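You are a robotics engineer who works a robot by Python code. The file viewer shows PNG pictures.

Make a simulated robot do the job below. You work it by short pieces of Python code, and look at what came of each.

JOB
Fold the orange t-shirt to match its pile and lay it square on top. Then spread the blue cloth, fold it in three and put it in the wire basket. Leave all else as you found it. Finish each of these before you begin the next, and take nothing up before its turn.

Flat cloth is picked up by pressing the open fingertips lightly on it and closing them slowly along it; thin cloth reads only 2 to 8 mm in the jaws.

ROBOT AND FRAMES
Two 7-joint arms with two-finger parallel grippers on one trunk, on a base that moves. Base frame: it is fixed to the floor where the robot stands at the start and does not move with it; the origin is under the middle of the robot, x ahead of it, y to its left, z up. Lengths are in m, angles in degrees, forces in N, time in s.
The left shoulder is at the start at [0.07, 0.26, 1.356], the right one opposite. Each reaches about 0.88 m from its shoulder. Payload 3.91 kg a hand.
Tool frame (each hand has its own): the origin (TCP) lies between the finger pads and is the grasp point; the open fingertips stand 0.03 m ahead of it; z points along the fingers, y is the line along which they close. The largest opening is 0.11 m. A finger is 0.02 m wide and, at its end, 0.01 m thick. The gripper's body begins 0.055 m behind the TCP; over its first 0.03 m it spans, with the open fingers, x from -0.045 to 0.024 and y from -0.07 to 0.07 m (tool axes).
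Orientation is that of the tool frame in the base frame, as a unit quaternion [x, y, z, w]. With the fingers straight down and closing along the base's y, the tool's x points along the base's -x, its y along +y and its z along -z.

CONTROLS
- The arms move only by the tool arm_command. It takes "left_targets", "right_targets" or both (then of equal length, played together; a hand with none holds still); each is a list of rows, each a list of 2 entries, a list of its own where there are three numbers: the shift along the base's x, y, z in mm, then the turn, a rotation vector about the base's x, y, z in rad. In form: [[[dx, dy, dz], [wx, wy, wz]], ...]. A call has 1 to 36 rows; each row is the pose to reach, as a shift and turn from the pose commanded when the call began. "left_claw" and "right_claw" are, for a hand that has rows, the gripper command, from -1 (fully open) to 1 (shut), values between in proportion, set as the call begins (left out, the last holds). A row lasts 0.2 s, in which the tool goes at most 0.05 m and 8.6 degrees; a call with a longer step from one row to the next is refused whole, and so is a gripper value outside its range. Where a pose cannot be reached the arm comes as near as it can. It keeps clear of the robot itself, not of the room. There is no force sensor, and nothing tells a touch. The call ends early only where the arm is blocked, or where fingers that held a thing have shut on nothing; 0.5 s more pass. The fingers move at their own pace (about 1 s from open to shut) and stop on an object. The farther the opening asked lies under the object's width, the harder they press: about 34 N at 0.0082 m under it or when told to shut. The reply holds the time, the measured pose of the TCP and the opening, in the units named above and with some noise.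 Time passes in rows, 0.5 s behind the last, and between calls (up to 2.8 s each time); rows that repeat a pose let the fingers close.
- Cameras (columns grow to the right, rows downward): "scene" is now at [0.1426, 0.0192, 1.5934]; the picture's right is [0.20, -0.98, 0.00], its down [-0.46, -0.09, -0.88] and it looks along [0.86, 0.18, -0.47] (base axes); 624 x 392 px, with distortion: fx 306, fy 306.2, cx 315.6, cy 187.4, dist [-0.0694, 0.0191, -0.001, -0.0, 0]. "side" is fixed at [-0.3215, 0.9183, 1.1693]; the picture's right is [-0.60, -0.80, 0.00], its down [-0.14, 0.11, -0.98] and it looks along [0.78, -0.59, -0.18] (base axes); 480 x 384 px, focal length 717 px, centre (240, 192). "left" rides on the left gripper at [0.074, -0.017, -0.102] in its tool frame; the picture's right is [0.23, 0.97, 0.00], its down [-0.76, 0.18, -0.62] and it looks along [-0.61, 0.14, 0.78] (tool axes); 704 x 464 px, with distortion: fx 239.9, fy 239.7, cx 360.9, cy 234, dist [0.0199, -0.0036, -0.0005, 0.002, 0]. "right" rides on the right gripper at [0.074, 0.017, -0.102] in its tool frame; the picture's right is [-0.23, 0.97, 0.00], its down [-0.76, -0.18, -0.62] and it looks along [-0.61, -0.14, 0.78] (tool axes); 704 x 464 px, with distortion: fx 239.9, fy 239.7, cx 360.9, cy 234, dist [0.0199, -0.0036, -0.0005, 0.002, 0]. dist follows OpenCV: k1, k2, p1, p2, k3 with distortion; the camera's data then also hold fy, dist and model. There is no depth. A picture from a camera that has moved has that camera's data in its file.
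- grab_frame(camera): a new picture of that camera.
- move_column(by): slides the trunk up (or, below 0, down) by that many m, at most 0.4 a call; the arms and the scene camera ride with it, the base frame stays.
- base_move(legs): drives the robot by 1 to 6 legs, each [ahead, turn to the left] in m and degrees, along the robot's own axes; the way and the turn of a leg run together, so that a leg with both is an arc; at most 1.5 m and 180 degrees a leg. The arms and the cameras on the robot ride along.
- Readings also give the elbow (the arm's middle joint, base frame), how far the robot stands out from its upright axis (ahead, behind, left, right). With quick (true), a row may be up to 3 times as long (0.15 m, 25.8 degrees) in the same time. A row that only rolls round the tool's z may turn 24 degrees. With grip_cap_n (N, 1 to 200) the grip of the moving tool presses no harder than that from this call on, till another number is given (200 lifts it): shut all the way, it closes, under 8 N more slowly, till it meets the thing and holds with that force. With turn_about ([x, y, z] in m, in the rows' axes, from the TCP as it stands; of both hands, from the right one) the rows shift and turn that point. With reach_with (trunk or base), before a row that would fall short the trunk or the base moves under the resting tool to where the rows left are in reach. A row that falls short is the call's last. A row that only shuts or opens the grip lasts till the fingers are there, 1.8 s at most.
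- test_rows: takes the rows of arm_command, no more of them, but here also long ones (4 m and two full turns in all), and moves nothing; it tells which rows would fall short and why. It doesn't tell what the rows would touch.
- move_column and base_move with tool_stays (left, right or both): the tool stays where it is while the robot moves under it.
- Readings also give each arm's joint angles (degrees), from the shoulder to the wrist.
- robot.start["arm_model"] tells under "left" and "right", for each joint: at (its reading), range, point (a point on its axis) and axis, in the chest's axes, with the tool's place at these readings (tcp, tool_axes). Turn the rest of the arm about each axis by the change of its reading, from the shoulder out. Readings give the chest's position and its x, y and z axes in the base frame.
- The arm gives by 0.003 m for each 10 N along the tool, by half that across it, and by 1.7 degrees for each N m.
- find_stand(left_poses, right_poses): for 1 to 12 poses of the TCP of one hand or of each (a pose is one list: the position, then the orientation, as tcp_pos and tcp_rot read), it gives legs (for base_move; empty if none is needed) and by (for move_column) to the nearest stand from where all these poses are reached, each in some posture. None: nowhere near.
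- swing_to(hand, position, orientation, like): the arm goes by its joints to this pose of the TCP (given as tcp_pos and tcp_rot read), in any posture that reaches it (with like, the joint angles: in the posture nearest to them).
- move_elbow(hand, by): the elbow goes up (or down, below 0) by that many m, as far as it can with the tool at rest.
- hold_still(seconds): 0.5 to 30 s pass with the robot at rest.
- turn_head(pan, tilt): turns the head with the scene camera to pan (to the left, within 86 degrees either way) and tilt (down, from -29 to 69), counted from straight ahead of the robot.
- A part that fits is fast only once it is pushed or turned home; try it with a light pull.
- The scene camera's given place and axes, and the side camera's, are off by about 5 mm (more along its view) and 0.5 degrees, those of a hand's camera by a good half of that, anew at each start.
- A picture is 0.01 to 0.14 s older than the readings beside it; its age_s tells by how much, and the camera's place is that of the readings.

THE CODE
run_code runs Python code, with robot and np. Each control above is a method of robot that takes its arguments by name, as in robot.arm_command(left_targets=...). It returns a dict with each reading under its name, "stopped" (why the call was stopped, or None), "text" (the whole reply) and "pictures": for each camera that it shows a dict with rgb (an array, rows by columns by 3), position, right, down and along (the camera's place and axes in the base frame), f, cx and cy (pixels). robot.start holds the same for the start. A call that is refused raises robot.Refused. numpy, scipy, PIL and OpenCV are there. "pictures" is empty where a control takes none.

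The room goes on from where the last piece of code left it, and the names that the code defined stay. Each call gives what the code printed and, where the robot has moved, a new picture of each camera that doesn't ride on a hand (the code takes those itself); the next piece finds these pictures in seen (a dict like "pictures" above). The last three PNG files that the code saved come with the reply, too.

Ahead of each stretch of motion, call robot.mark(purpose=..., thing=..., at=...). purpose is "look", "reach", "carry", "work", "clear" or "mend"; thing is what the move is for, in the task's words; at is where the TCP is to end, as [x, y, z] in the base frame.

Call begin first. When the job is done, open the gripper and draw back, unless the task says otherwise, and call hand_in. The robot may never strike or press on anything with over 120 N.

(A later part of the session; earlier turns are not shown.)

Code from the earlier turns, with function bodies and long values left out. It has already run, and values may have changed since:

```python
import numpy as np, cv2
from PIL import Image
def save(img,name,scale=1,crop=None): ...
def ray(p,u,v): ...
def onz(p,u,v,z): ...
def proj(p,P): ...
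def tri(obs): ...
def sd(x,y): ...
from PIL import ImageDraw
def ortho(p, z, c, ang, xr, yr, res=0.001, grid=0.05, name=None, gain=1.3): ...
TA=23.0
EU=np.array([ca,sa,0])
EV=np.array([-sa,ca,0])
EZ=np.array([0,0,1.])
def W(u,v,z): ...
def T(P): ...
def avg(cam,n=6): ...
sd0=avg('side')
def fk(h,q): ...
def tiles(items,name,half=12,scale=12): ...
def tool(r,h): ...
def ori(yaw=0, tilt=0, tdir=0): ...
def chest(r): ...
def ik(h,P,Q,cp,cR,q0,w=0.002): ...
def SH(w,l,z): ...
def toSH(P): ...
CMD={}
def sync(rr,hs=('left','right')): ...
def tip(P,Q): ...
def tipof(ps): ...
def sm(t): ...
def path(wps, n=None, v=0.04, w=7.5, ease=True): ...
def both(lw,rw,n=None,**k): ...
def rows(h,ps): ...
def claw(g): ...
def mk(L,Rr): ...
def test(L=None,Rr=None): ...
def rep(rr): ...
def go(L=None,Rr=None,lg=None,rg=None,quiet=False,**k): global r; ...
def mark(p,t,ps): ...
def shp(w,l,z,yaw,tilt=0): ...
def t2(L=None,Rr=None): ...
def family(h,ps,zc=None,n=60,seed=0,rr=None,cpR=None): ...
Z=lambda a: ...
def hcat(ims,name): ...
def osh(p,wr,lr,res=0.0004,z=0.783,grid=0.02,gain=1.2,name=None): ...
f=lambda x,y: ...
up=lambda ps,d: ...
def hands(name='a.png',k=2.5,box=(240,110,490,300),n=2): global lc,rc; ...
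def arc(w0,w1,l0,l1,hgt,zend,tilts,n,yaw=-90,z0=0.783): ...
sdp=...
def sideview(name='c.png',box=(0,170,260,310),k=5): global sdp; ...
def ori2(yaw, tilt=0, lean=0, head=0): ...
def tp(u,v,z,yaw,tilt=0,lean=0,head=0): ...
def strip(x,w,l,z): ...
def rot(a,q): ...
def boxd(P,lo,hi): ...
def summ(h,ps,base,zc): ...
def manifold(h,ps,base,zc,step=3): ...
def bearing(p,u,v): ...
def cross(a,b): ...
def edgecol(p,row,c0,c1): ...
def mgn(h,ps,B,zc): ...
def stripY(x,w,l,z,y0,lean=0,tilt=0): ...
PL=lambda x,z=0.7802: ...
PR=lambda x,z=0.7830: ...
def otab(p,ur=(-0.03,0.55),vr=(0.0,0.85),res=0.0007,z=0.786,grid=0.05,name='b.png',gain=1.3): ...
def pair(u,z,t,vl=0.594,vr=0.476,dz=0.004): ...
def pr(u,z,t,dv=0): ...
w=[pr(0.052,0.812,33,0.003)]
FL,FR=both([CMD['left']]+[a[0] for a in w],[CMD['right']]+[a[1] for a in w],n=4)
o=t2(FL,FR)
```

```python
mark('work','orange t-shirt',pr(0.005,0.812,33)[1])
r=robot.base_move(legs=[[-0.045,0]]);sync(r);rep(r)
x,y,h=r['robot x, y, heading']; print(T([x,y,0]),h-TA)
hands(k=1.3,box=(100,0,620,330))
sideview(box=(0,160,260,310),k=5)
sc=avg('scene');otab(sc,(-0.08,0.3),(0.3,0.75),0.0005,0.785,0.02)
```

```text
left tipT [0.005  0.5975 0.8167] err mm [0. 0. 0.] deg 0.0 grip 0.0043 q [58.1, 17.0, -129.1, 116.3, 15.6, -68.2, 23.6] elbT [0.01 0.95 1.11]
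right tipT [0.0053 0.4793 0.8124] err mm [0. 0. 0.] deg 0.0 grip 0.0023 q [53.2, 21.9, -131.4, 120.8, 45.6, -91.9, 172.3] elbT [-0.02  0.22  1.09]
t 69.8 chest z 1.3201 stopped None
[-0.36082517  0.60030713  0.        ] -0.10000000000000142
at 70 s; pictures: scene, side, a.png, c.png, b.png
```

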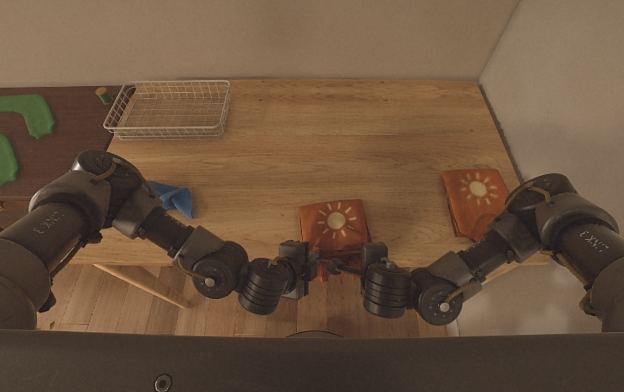

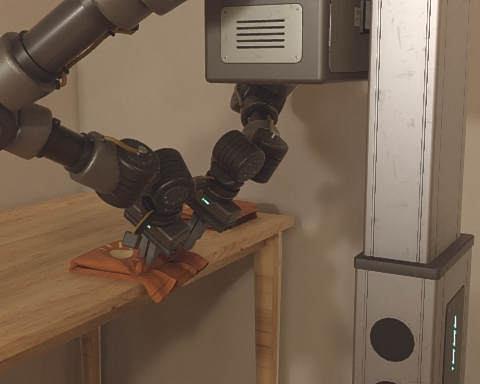

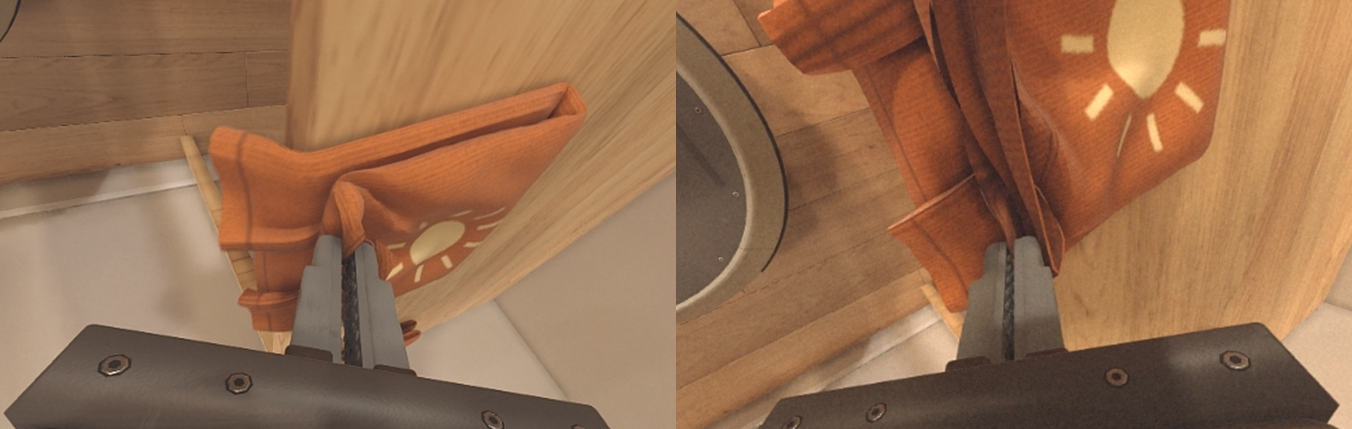

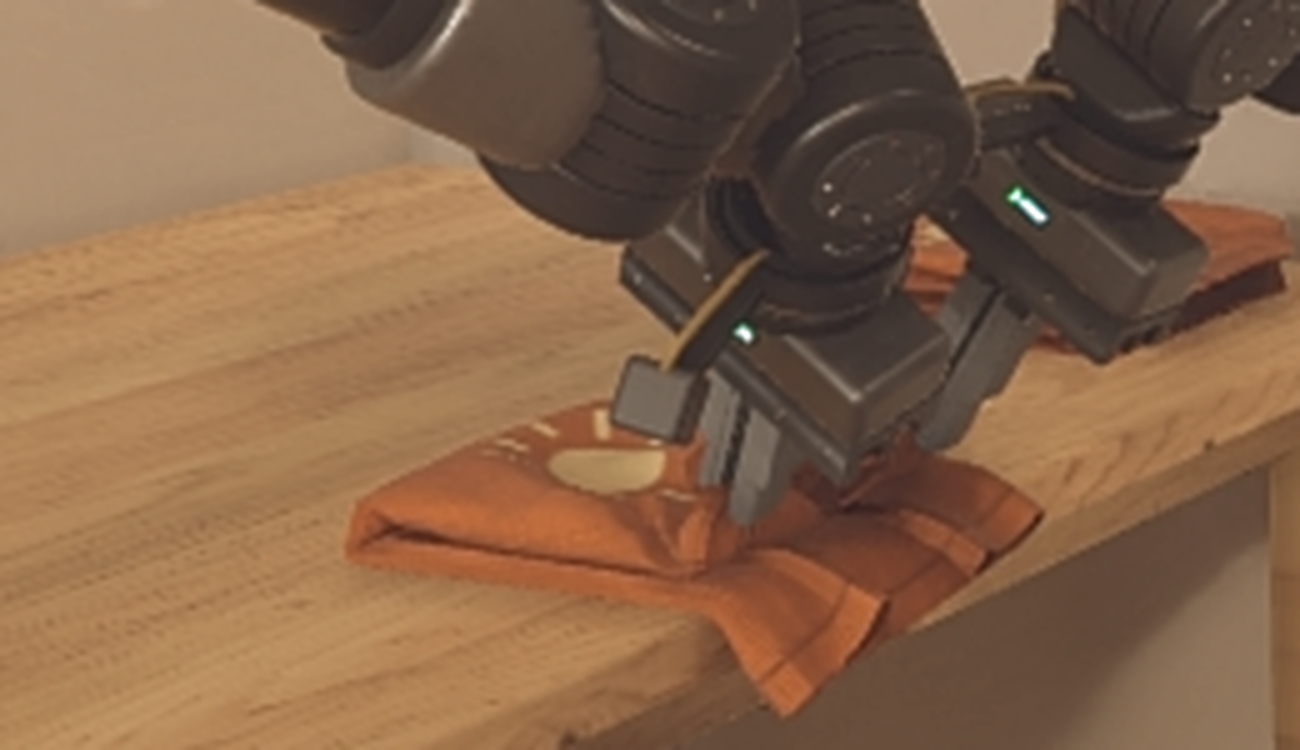

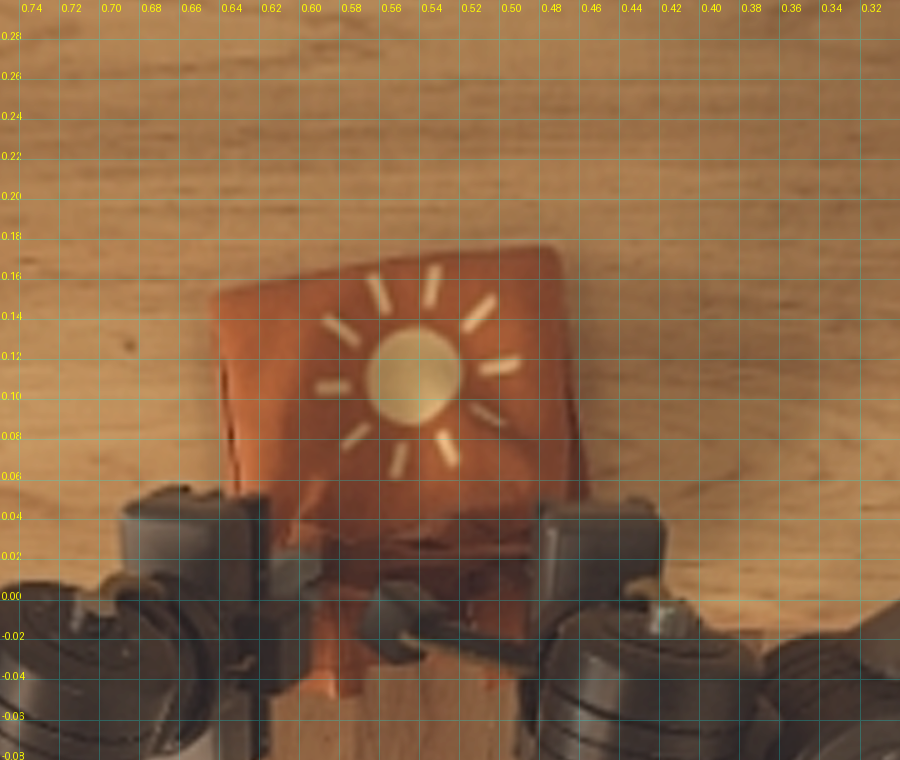

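```python
def p2(u,z,t,vl=0.597,vr=0.479,ln=0): return tp(u,vl,z+0.004,-90,t,24),tp(u,vr,z,-90,t,ln)
for ts,ln in[((33,33,33),0),((28,24,20),0),((40,50,60),0),((33,33,33),-8),((38,48,58),-10)]:
    w=[p2(-0.02,0.808,ts[0],ln=ln/3),p2(-0.05,0.803,ts[1],ln=ln*2/3),p2(-0.08,0.803,ts[2],ln=ln)]
    FL,FR=both([CMD['left']]+[a[0] for a in w],[CMD['right']]+[a[1] for a in w],n=7)
    o=t2(FL,FR)
```

```text
right hand would fall short: row 2, 3, 4, 5, 6, 7 (row 2: joint 3, 7 at its end (1 is at the shoulder); short by 0.007 m and 0.0 degrees; another posture of the arm reaches the last pose; with reach_with the robot looks for a place from which the rows are in reach)
every row is in reach
right hand would fall short: row 1, 2, 3, 4, 5, 6, 7 (row 1: joint 3, 7 at its end (1 is at the shoulder); short by 0.008 m and 2.0 degrees; another posture of the arm reaches the last pose; with reach_with the robot looks for a place from which the rows are in reach)
right hand would fall short: row 2, 3, 4, 5, 6, 7 (row 2: joint 3, 7 at its end (1 is at the shoulder); short by 0.009 m and 1.0 degrees; another posture of the arm reaches the last pose; with reach_with the robot looks for a place from which the rows are in reach)
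right hand would fall short: row 1, 2, 3, 4, 5, 6, 7 (row 1: joint 3, 7 at its end (1 is at the shoulder); short by 0.009 m and 2.0 degrees; another posture of the arm reaches the last pose; with reach_with the robot looks for a place from which the rows are in reach)
at 70 s; pictures: scene, side
```

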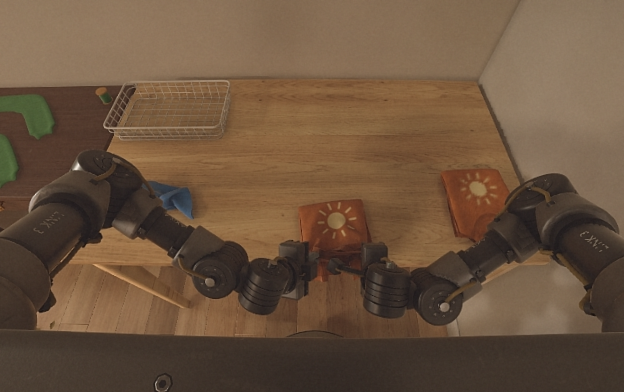

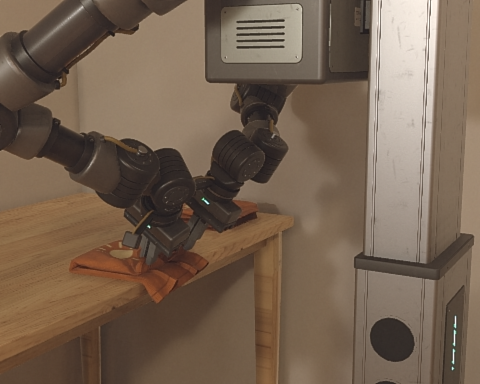

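```python
w=[p2(-0.018,0.815,28),p2(-0.048,0.815,24),p2(-0.075,0.812,20)]
FL,FR=both([CMD['left']]+[a[0] for a in w],[CMD['right']]+[a[1] for a in w],n=6)
FL=[CMD['left']]*2+FL;FR=[CMD['right']]*2+FR
o=t2(FL,FR)
if 'every row' in o['text']:
    mark('clear','orange t-shirt',FR[-1])
    go(FL,FR,lg=0.018,rg=0.018,grip_cap_n=200)
    hands(k=1.3,box=(150,0,670,330))
    sideview(box=(0,160,260,320),k=5)
    sc=avg('scene');otab(sc,(-0.08,0.3),(0.3,0.75),0.0005,0.79,0.02)
```

```text
every row is in reach
left tipT [-0.0765  0.5969  0.8167] err mm [-1.5 -0.   0.6] deg 0.2 grip 0.0183 q [45.2, 20.9, -105.2, 122.7, -33.5, -69.2, 53.0] elbT [-0.04  0.96  1.06]
right tipT [-0.076   0.4788  0.8126] err mm [-1.1 -0.2  0.6] deg 0.2 grip 0.0183 q [43.0, 24.4, -123.5, 127.9, 49.4, -98.5, 161.1] elbT [-0.06  0.2   1.05]
t 77.4 chest z 1.3202 stopped None
at 77 s; pictures: scene, side, a.png, c.png, b.png
```

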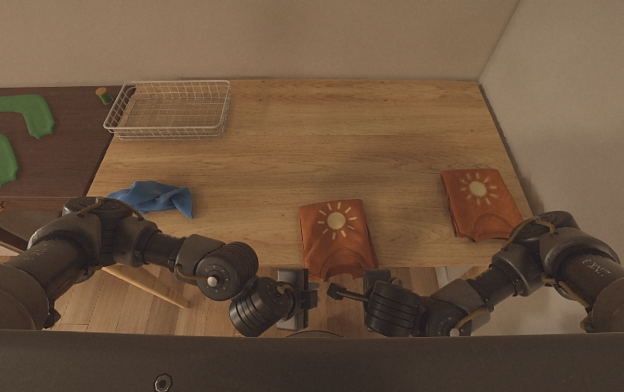

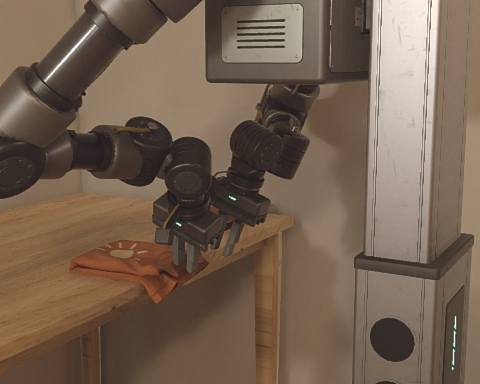

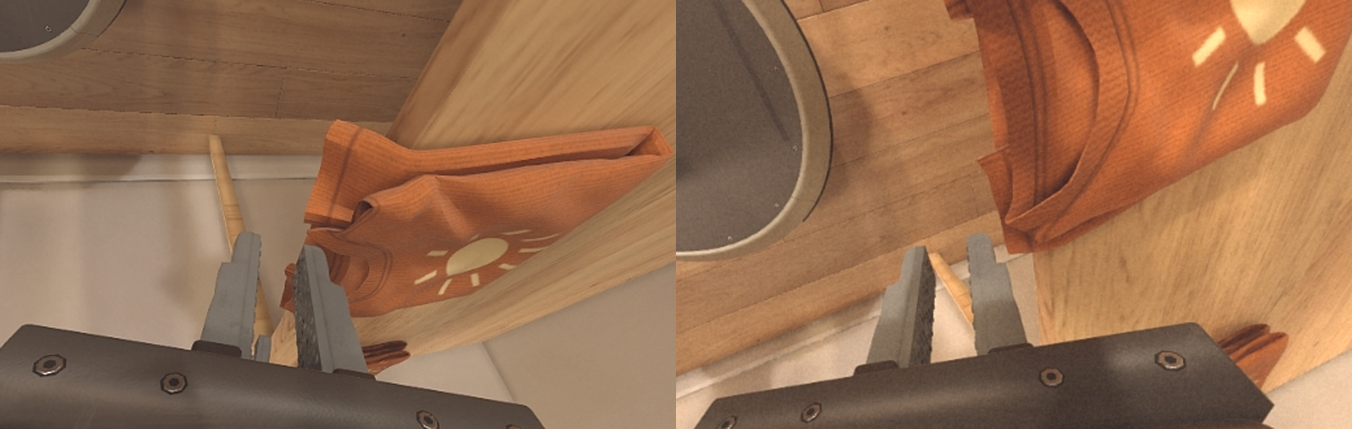

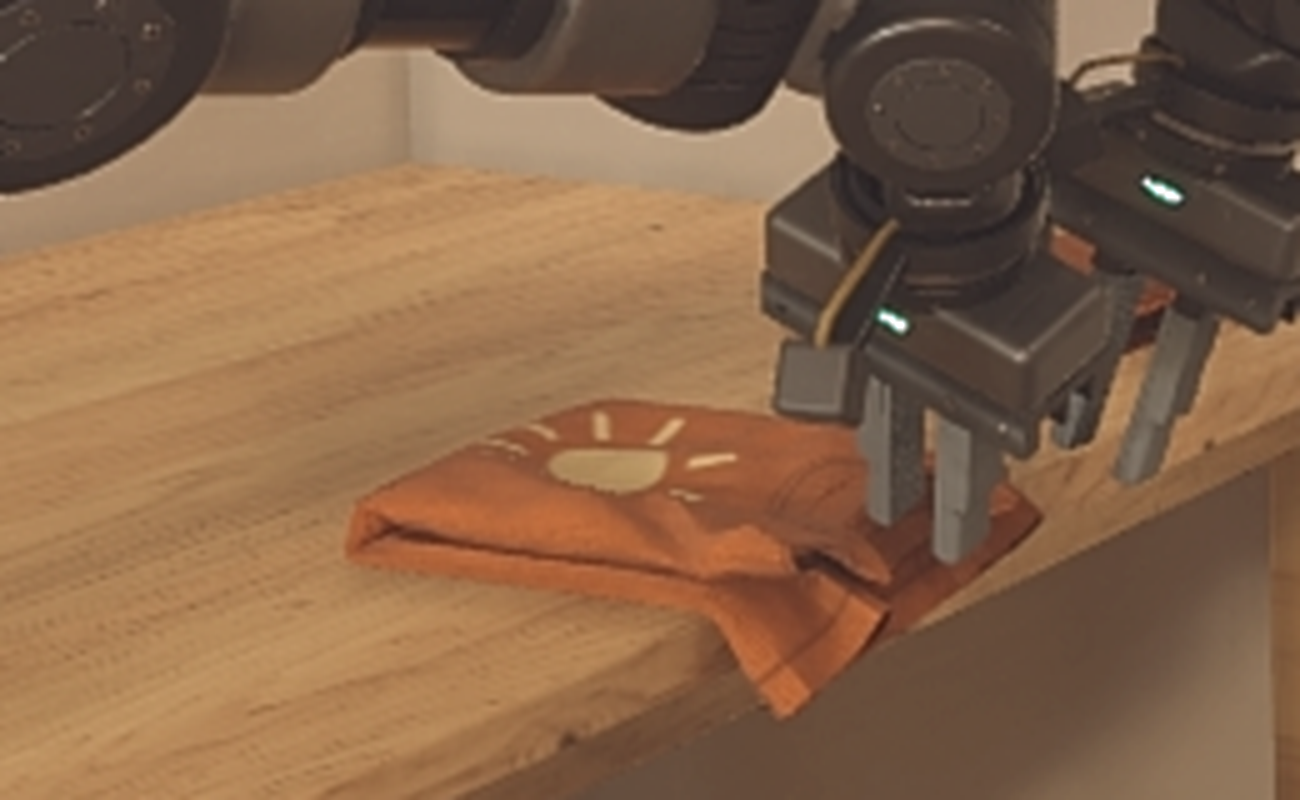

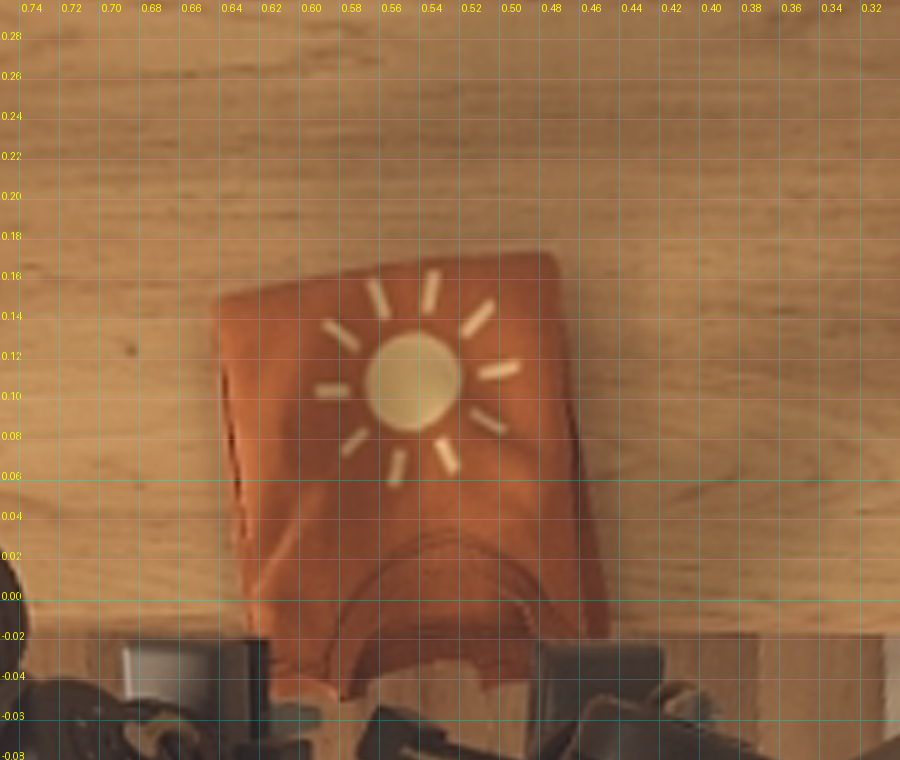

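```python
lc=avg('left',3);rc=avg('right',3)
save(np.clip(lc['rgb']*1.3,0,255).astype(np.uint8),'a.png',6,(340,75,540,275))
save(np.clip(rc['rgb']*1.4,0,255).astype(np.uint8),'b.png',5,(330,0,560,230))
save(np.clip(sdp['rgb']*1.4,0,255).astype(np.uint8),'c.png',12,(125,240,225,315))
```

```text
at 77 s; pictures: a.png, b.png, c.png
```

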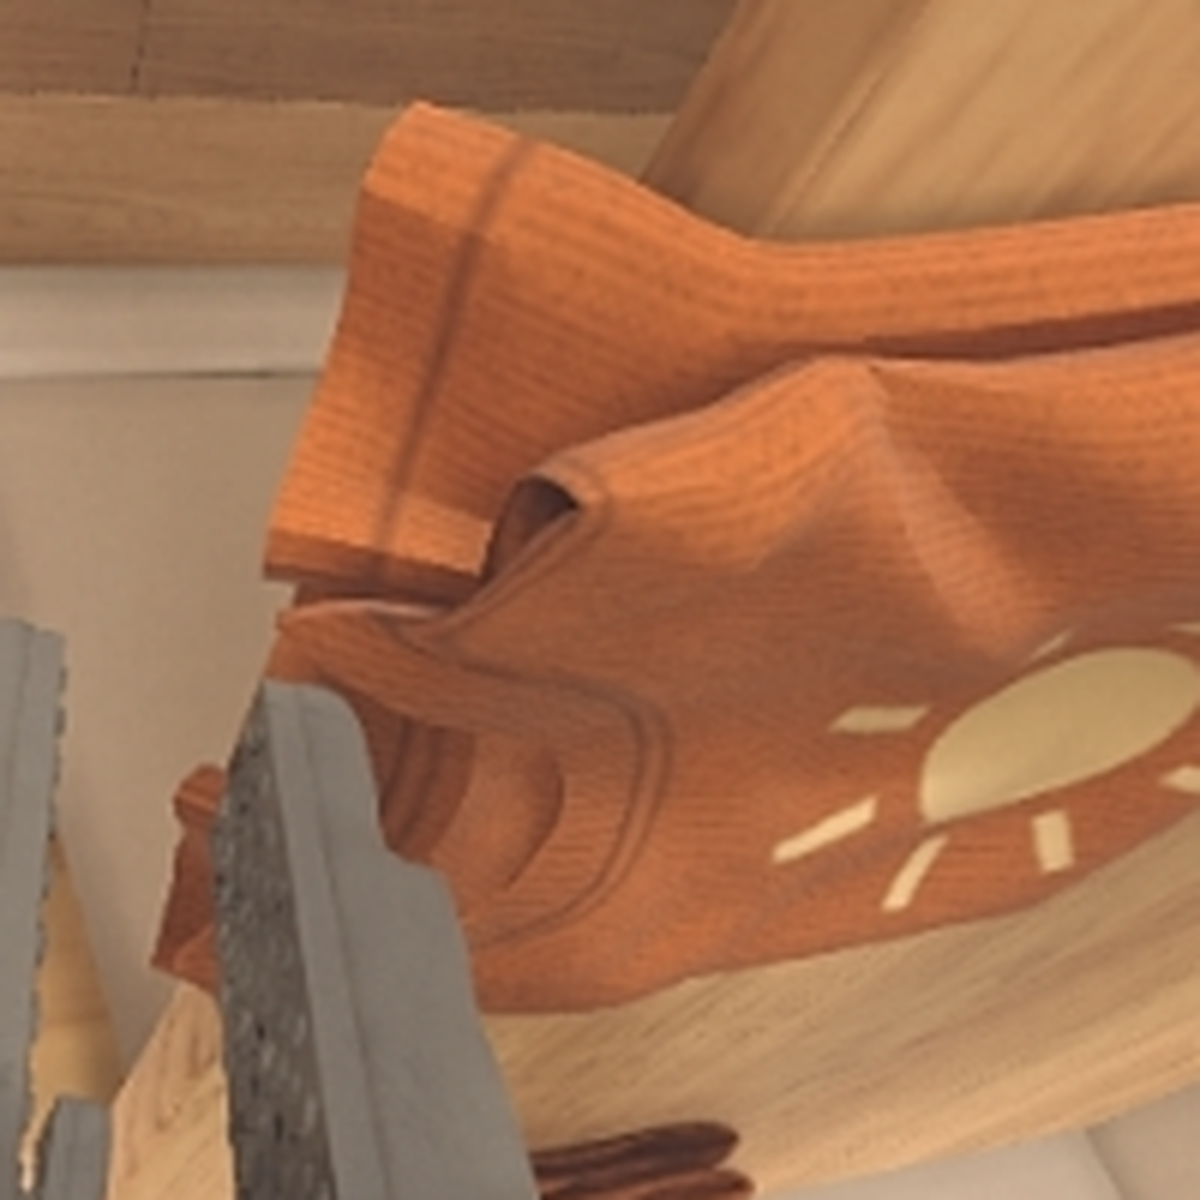

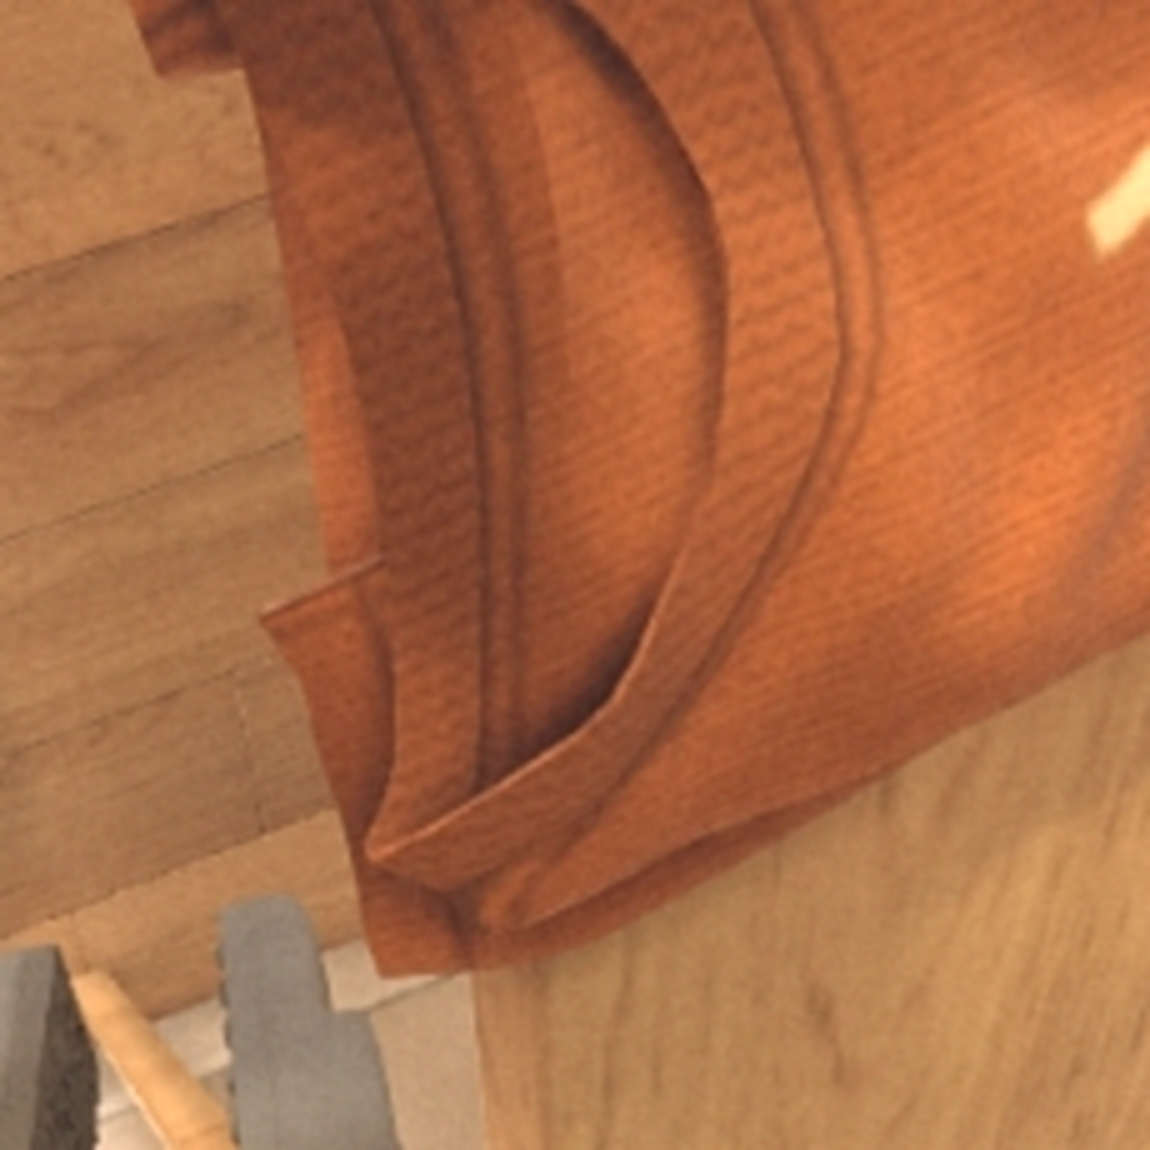

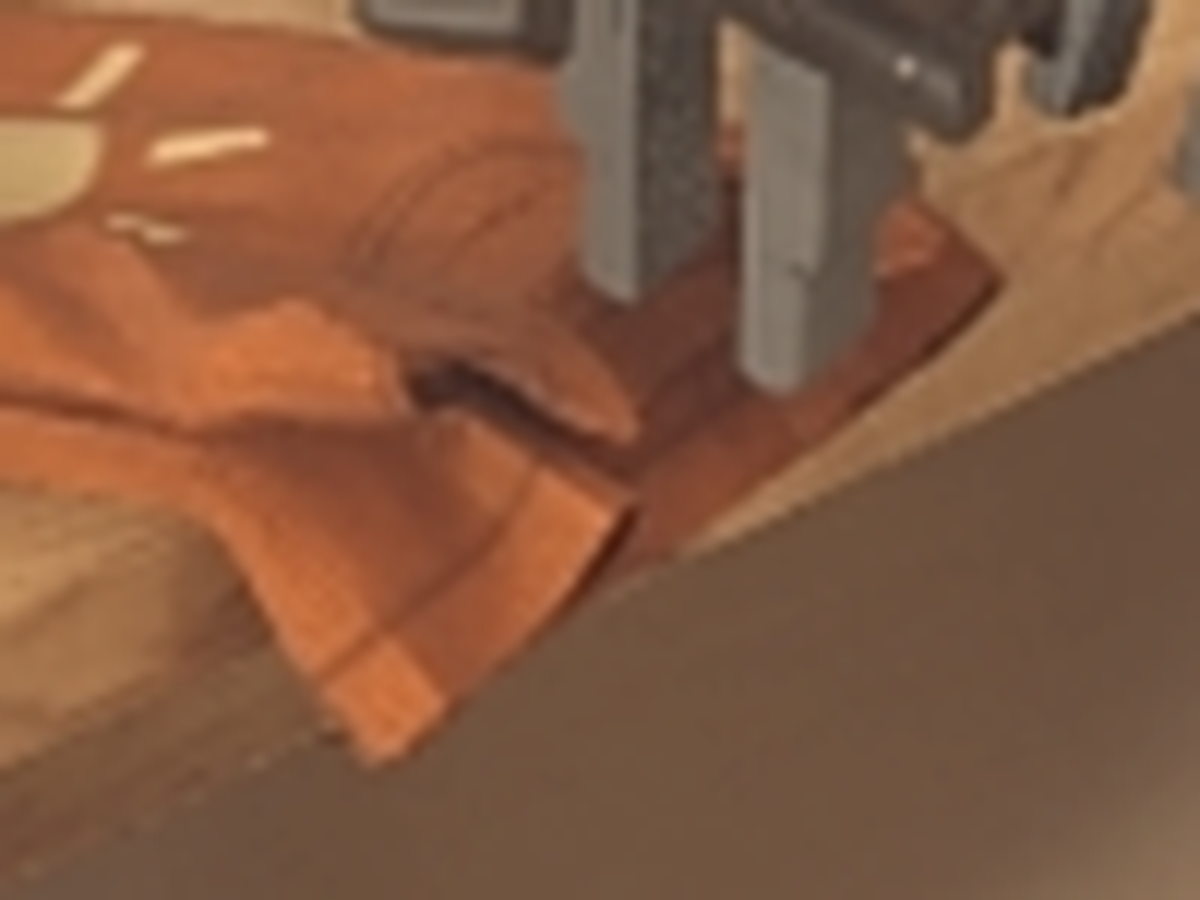

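```python
fa=lambda x,y:(lc,340+(x+.5)/6-.5,75+(y+.5)/6-.5)
fb=lambda x,y:(rc,330+(x+.5)/5-.5,(y+.5)/5-.5)
fc=lambda x,y:(sdp,125+(x+.5)/12-.5,240+(y+.5)/12-.5)
P,Q=tool(r,'left');print('side check',proj(sdp,P+Q.apply([0.01,-0.014,0.03])),proj(sdp,P+Q.apply([0.01,0.014,0.03])),fc(620,298)[1:],fc(775,392)[1:])
fc2=lambda x,y:(sdp,fc(x,y)[1]+2.0,fc(x,y)[2]+2.0)
for n_,ob in[('Lhem',[fa(415,103),fc2(375,768)]),('Lflap',[fa(268,575),fc2(632,508)]),('Lcol',[fa(280,622),fc2(632,438)]),('Lsh',[fa(530,475),fc2(410,375)]),('Rhem',[fa(152,965),fb(382,977),fc2(1002,280)]),('Rflap',[fa(175,800),fb(262,618)]),('Rcol',[fb(368,855),fc2(885,275)])]:
    X,e=tri(ob);print(n_,T(X).round(3),e)
for p,uv in[(lc,fa(900,30)[1:]),(lc,fa(790,215)[1:]),(rc,fb(545,1000)[1:]),(rc,fb(552,1140)[1:])]: print(T(onz(p,*uv,0.7805)).round(4))
for p,uv in[(lc,fa(730,20)[1:]),(rc,fb(478,1040)[1:])]:
    o,d=ray(p,*uv);t=(0-T(o)[0])/(d@EU);print('lower edge',T(o+t*d).round(4))
```

```text
side check [[192.3363784 272.8753536]] [[179.74148142 265.41083771]] (176.20833333333334, 264.375) (189.125, 272.2083333333333)
Lhem [-0.02   0.614  0.739] [array([ 2.5, -0.9]), array([1. , 0.1])]
Lflap [-0.033  0.562  0.768] [array([ 2.5, -2. ]), array([ 1.4, -0.4])]
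Lcol [-0.037  0.568  0.782] [array([ 2.5, -2. ]), array([ 1.4, -0.4])]
Lsh [-0.029  0.614  0.801] [array([ 3.2, -0.7]), array([1.1, 0.2])]
Rhem [-0.027  0.445  0.775] [array([ 0.6, -2. ]), array([ 1.4, -1.7]), array([ 1.7, -1.2])]
Rflap [-0.038  0.506  0.773] [array([-0.7, -0. ]), array([ 1. , -0.5])]
Rcol [-0.024  0.471  0.78 ] [array([ 6.1, -5.7]), array([3.2, 0.4])]
[-0.      0.6492  0.7805]
[0.002  0.6292 0.7805]
[1.000e-04 4.293e-01 7.805e-01]
[6.000e-04 3.967e-01 7.805e-01]
lower edge [0.     0.6362 0.7583]
lower edge [0.     0.4078 0.7562]
at 77 s; pictures: none, as the robot has not moved
```

```python
im=Image.fromarray(np.clip(sd0['rgb']*1.8,0,255).astype(np.uint8)).crop((60,200,320,360)).resize((1300,800),Image.BICUBIC);D=ImageDraw.Draw(im)
for (u,z),c in[((0,0.7805),'cyan'),((0,0.757),'yellow'),((0,0.73),'red'),((0,0.70),'lime')]:
    uv=proj(sd0,np.array([W(u,v,z) for v in(0.0,0.25)]))-[3.3,1.0];D.line([tuple((a-[60,200]+.5)*5) for a in uv],fill=c)
    uv=proj(sd0,np.array([W(u,v,z) for v in(0.55,0.7)]))-[3.3,1.0];D.line([tuple((a-[60,200]+.5)*5) for a in uv],fill=c)
im.save('a.png')
save(np.clip(lc['rgb']*1.5,0,255).astype(np.uint8),'b.png',6,(400,0,580,140))
print(T(lc['position']),T(rc['position']))
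```

```text
[-0.1246309   0.71808114  0.8971    ] [-0.10542605  0.55295009  0.9425    ]
at 77 s; pictures: a.png, b.png
```

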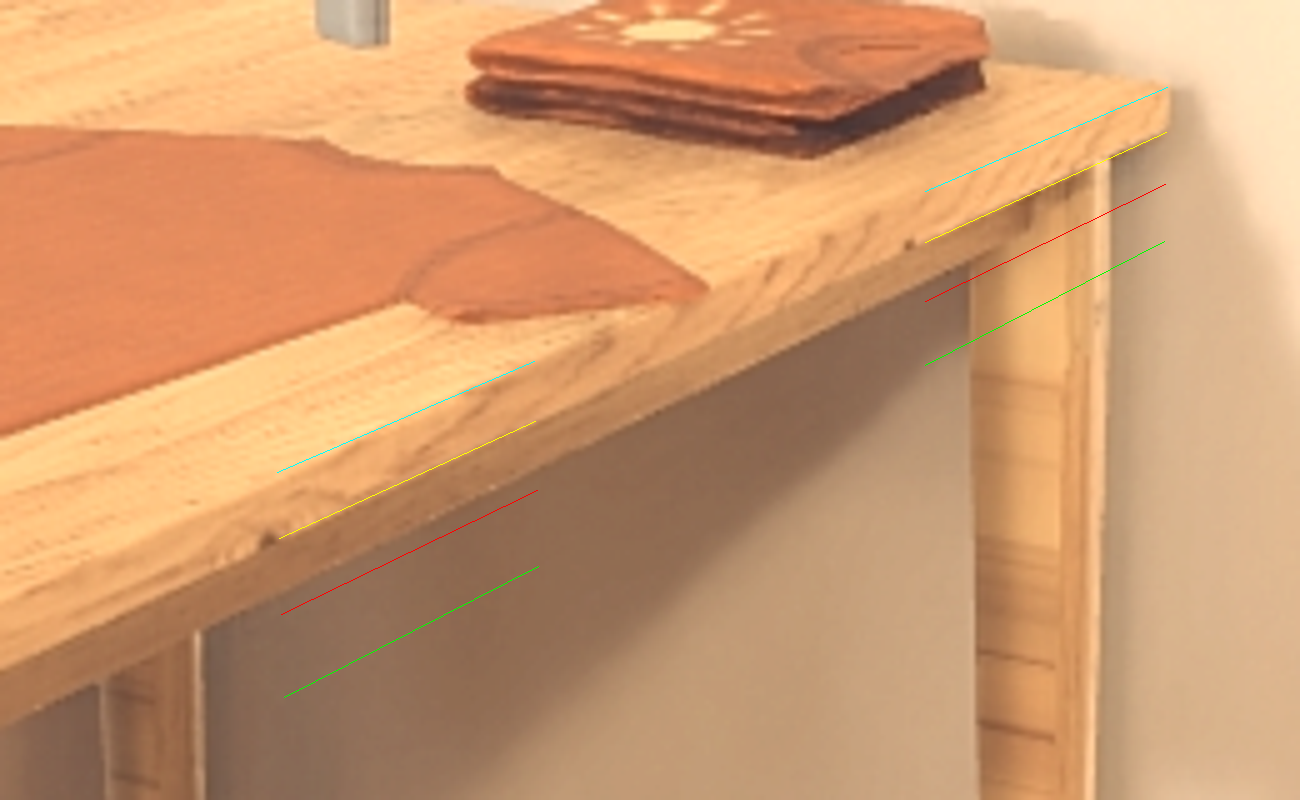

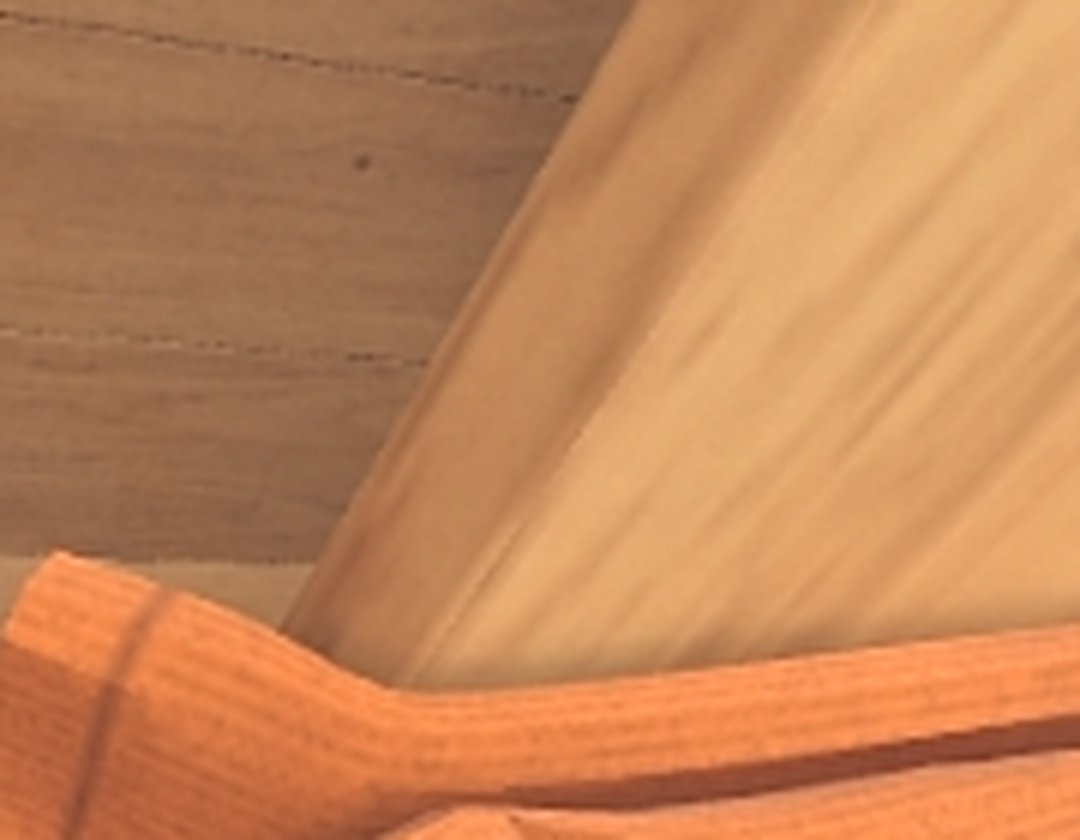

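```python
def LP(u,z,t=87,v=0.588): return tp(u,v+(-0.006-u)*np.tan(np.radians(20))*0,z,-90,t,20)
def RP(u,z,t=87,v=0.475): return tp(u,v,z,-90,t,-4)
for um in(-0.085,-0.07):
    FL,FR=both([CMD['left'],LP(um,0.80,50),LP(um,0.773)],[CMD['right'],RP(um,0.80,50),RP(um,0.779)],n=11)
    o=t2(FL+[LP(0.006,0.773)],FR+[RP(-0.004,0.779)])
q,E,cl,mg=manifold('right',CMD['right'],(-0.361,0.6,0),1.32);o_=np.argsort(E[:,2])
for k in o_[::max(1,len(o_)//25)]: print(q[k].round(),E[k].round(3),round(cl[k],3))
```

```text
right hand would fall short: row 2, 3, 4, 5, 6, 7, 8, 9, 10, 11, 12 (row 2: joint 3, 7 at its end (1 is at the shoulder); short by 0.008 m and 7.0 degrees; another posture of the arm reaches the last pose; with reach_with the robot looks for a place from which the rows are in reach)
right hand would fall short: row 2, 3, 4, 5, 6, 7, 8, 9, 10, 11, 12 (row 2: joint 3, 7 at its end (1 is at the shoulder); short by 0.005 m and 6.0 degrees; another posture of the arm reaches the last pose; with reach_with the robot looks for a place from which the rows are in reach)
[  2.  26. -59. 128. -19. -97. 171.] [-0.261  0.195  0.971] 0.087
[ 13.  31. -77. 128.   1. -97. 168.] [-0.205  0.174  0.99 ] 0.087
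[ 26.  31. -96. 128.  20. -97. 165.] [-0.146  0.171  1.013] 0.087
[  31.   30. -104.  128.   28.  -98.  164.] [-0.122  0.176  1.023] 0.086
[  38.   28. -116.  128.   41.  -98.  162.] [-0.086  0.19   1.039] 0.086
[  50.   18. -137.  128.   66.  -99.  159.] [-0.024  0.24   1.07 ] 0.083
at 77 s; pictures: scene, side
```

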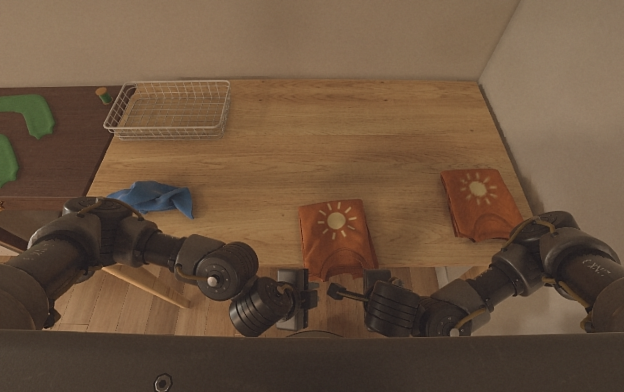

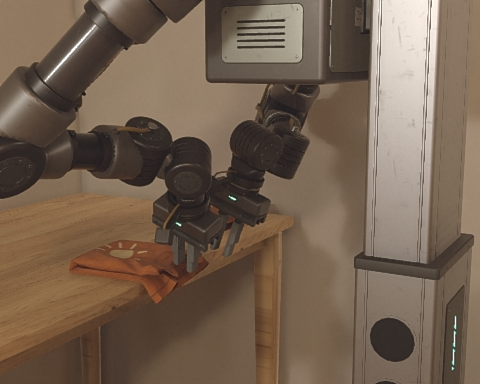

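```python
um=-0.08
cands={}
for nm,mid in {'a':[(22,-25,-90),(55,-25,-90)],'b':[(25,-35,-90),(60,-30,-90)],'c':[(30,-20,-70),(60,-15,-70)],'d':[(25,-25,-65),(60,-20,-70)],'e':[(35,-10,-50),(65,-8,-60)],'f':[(15,-30,-90),(50,-40,-90)]}.items():
    wr=[CMD['right']]+[tp(um,0.475,z,y,t,l) for (t,l,y),z in zip(mid,(0.80,0.79))]+[RP(um,0.779)]
    FL,FR=both([CMD['left'],LP(um,0.80,50),LP(um,0.773)],wr)
    print(nm,len(FR),end=' ');o=t2(FL+[LP(0.006,0.773)],FR+[RP(-0.004,0.779)]);cands[nm]=(FL,FR,'every row' in o['text'])
```

```text
a 15 right hand would fall short: row 3 (row 3: the arm can't take that pose from this posture; short by 0.004 m and 5.0 degrees; another posture of the arm reaches the last pose; with reach_with the robot looks for a place from which the rows are in reach)
b 17 every row is in reach
c 15 right hand would fall short: row 3, 4, 5, 6, 7, 8, 9, 10, 11, 12, 13, 14, 15, 16 (row 3: joint 3, 7 at its end (1 is at the shoulder); short by 0.004 m and 3.0 degrees; another posture of the arm reaches the last pose; with reach_with the robot looks for a place from which the rows are in reach)
d 16 every row is in reach
e 17 right hand would fall short: row 4, 5, 6, 7, 8, 9, 10, 11, 12, 13, 14, 15, 16, 17, 18 (row 4: joint 3, 7 at its end (1 is at the shoulder); short by 0.004 m and 5.0 degrees; another posture of the arm reaches the last pose; with reach_with the robot looks for a place from which the rows are in reach)
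f 19 right hand would fall short: row 4, 5, 6, 7, 8, 9, 10, 11, 12, 13, 14, 15, 16, 17, 18, 19, 20 (row 4: joint 5 at its end (1 is at the shoulder); short by 0.005 m and 7.0 degrees; another posture of the arm reaches the last pose; with reach_with the robot looks for a place from which the rows are in reach)
at 77 s; pictures: scene, side
```

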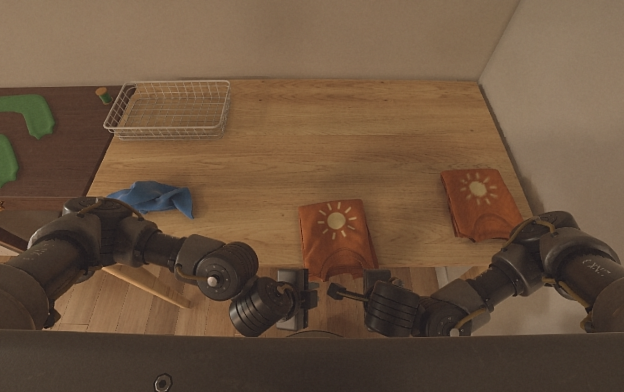

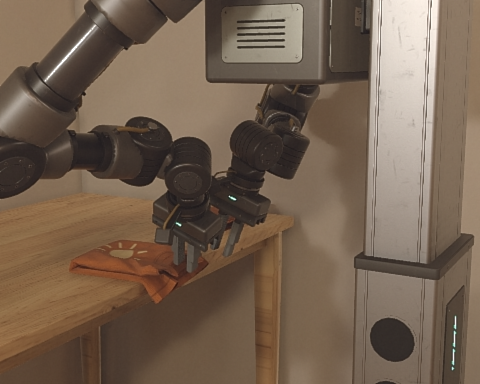

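```python
FL,FR,_=cands['d']
mark('reach','orange t-shirt',RP(-0.004,0.779))
go(FL,FR,lg=0.09,rg=0.06)
hands(k=1.5,box=(150,30,600,360))
sideview(box=(40,180,340,350),k=4)
```

```text
left tipT [-0.0816  0.5883  0.7737] err mm [-1.6  0.4  0.5] deg 0.4 grip 0.0902 q [-14.2, 6.3, -74.9, 71.2, 60.9, 23.0, -71.2] elbT [-0.38  0.87  0.95]
right tipT [-0.0809  0.4751  0.78  ] err mm [-0.9  0.1  0.8] deg 0.3 grip 0.0597 q [-12.3, 13.6, -83.2, 73.6, 84.8, 12.2, 119.7] elbT [-0.37  0.28  0.95]
t 83.6 chest z 1.3199 stopped None
at 84 s; pictures: scene, side, a.png, c.png
```

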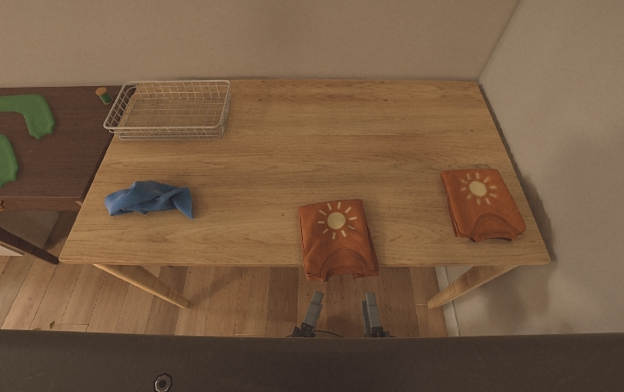

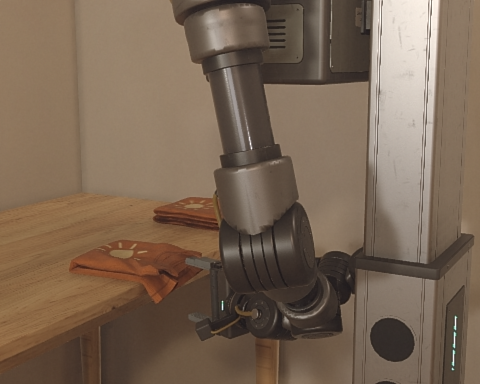

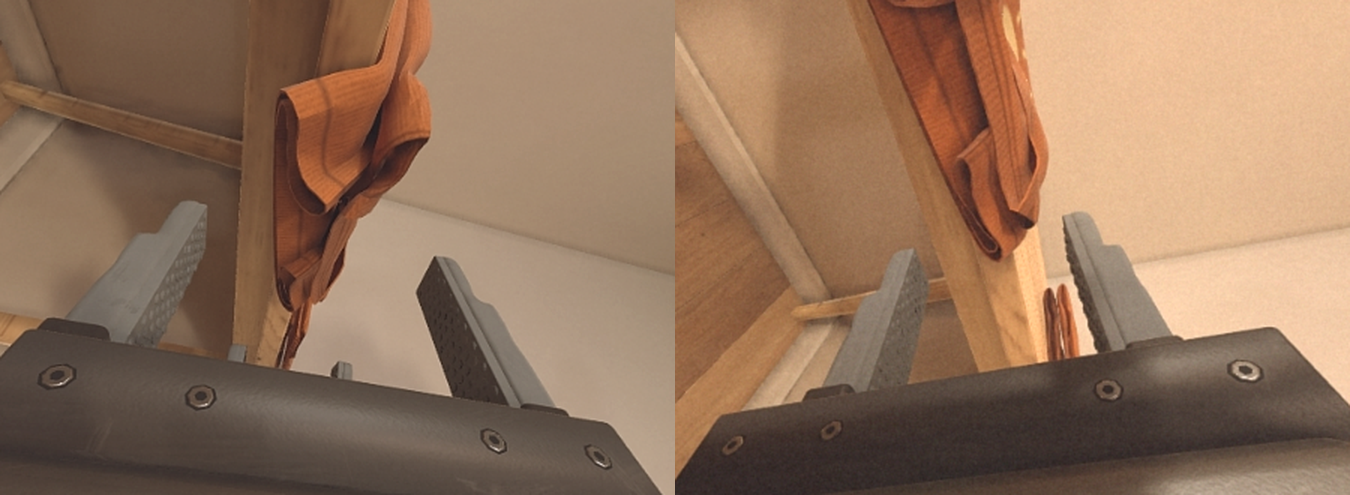

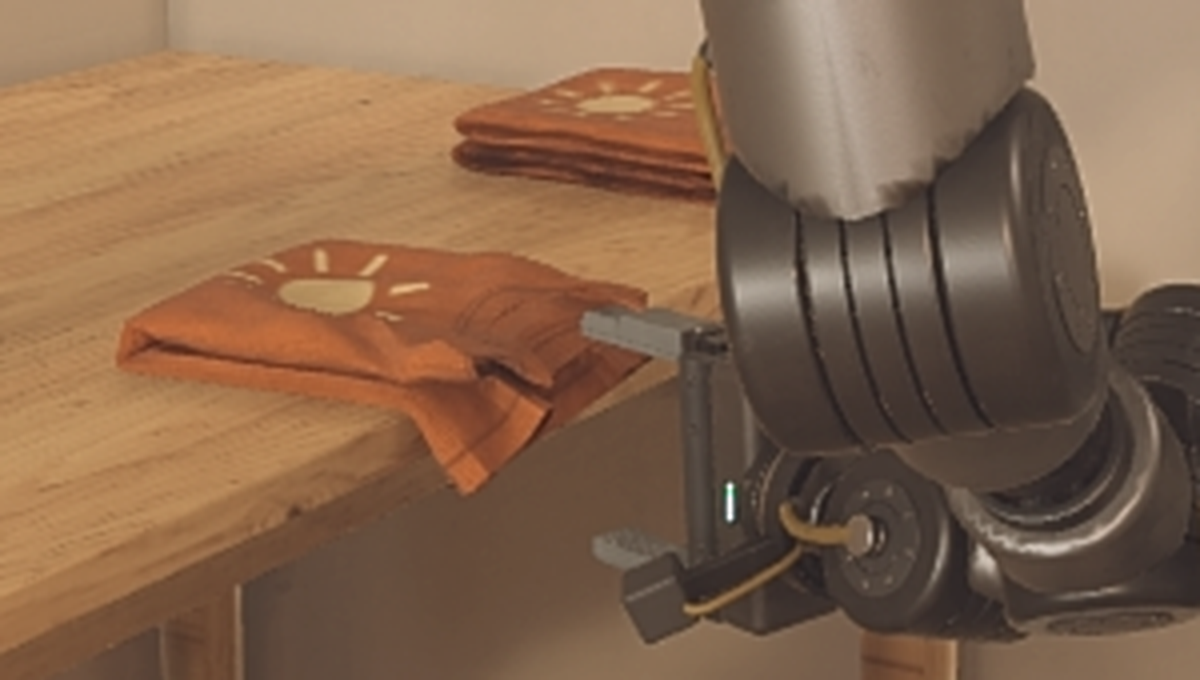

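```python
def front(p,u,vr,zr,res=0.0003,gain=1.3):
    zs=np.arange(zr[1],zr[0],-res);vs=np.arange(vr[1],vr[0],-res);Zz,V=np.meshgrid(zs,vs,indexing='ij')
    P=W(u,0,0)+V[...,None]*EV+Zz[...,None]*EZ
    uv=proj(p,P.reshape(-1,3)).reshape(*V.shape,2).astype(np.float32)
    I=Image.fromarray(np.clip(cv2.remap(p['rgb'],uv[...,0],uv[...,1],cv2.INTER_CUBIC)*gain,0,255).astype(np.uint8)).convert('RGBA');O=Image.new('RGBA',I.size,(0,0,0,0));D=ImageDraw.Draw(O)
    for z in np.arange(zr[0],zr[1],0.01): y=(zr[1]-z)/res;D.line([(0,y),(I.width,y)],fill=(0,255,255,60));D.text((2,y-10),'%.2f'%z,fill='yellow')
    for v in np.arange(vr[0],vr[1],0.02): x=(vr[1]-v)/res;D.line([(x,0),(x,I.height)],fill=(0,255,255,60));D.text((x+2,2),'%.2f'%v,fill='yellow')
    return Image.alpha_composite(I,O).convert('RGB')
hcat([front(lc,-0.022,(0.5,0.66),(0.71,0.84)),front(rc,-0.022,(0.42,0.60),(0.71,0.84))],'a.png')
sc4=avg('scene',8)
hcat([otab(sc4,(-0.08,0.3),(0.4,0.7),0.0005,0.795,0.02,None,1.4),otab(sc4,(-0.08,0.3),(0.0,0.3),0.0005,0.812,0.02,None,1.4)],'b.png')
```

```text
at 84 s; pictures: a.png, b.png
```

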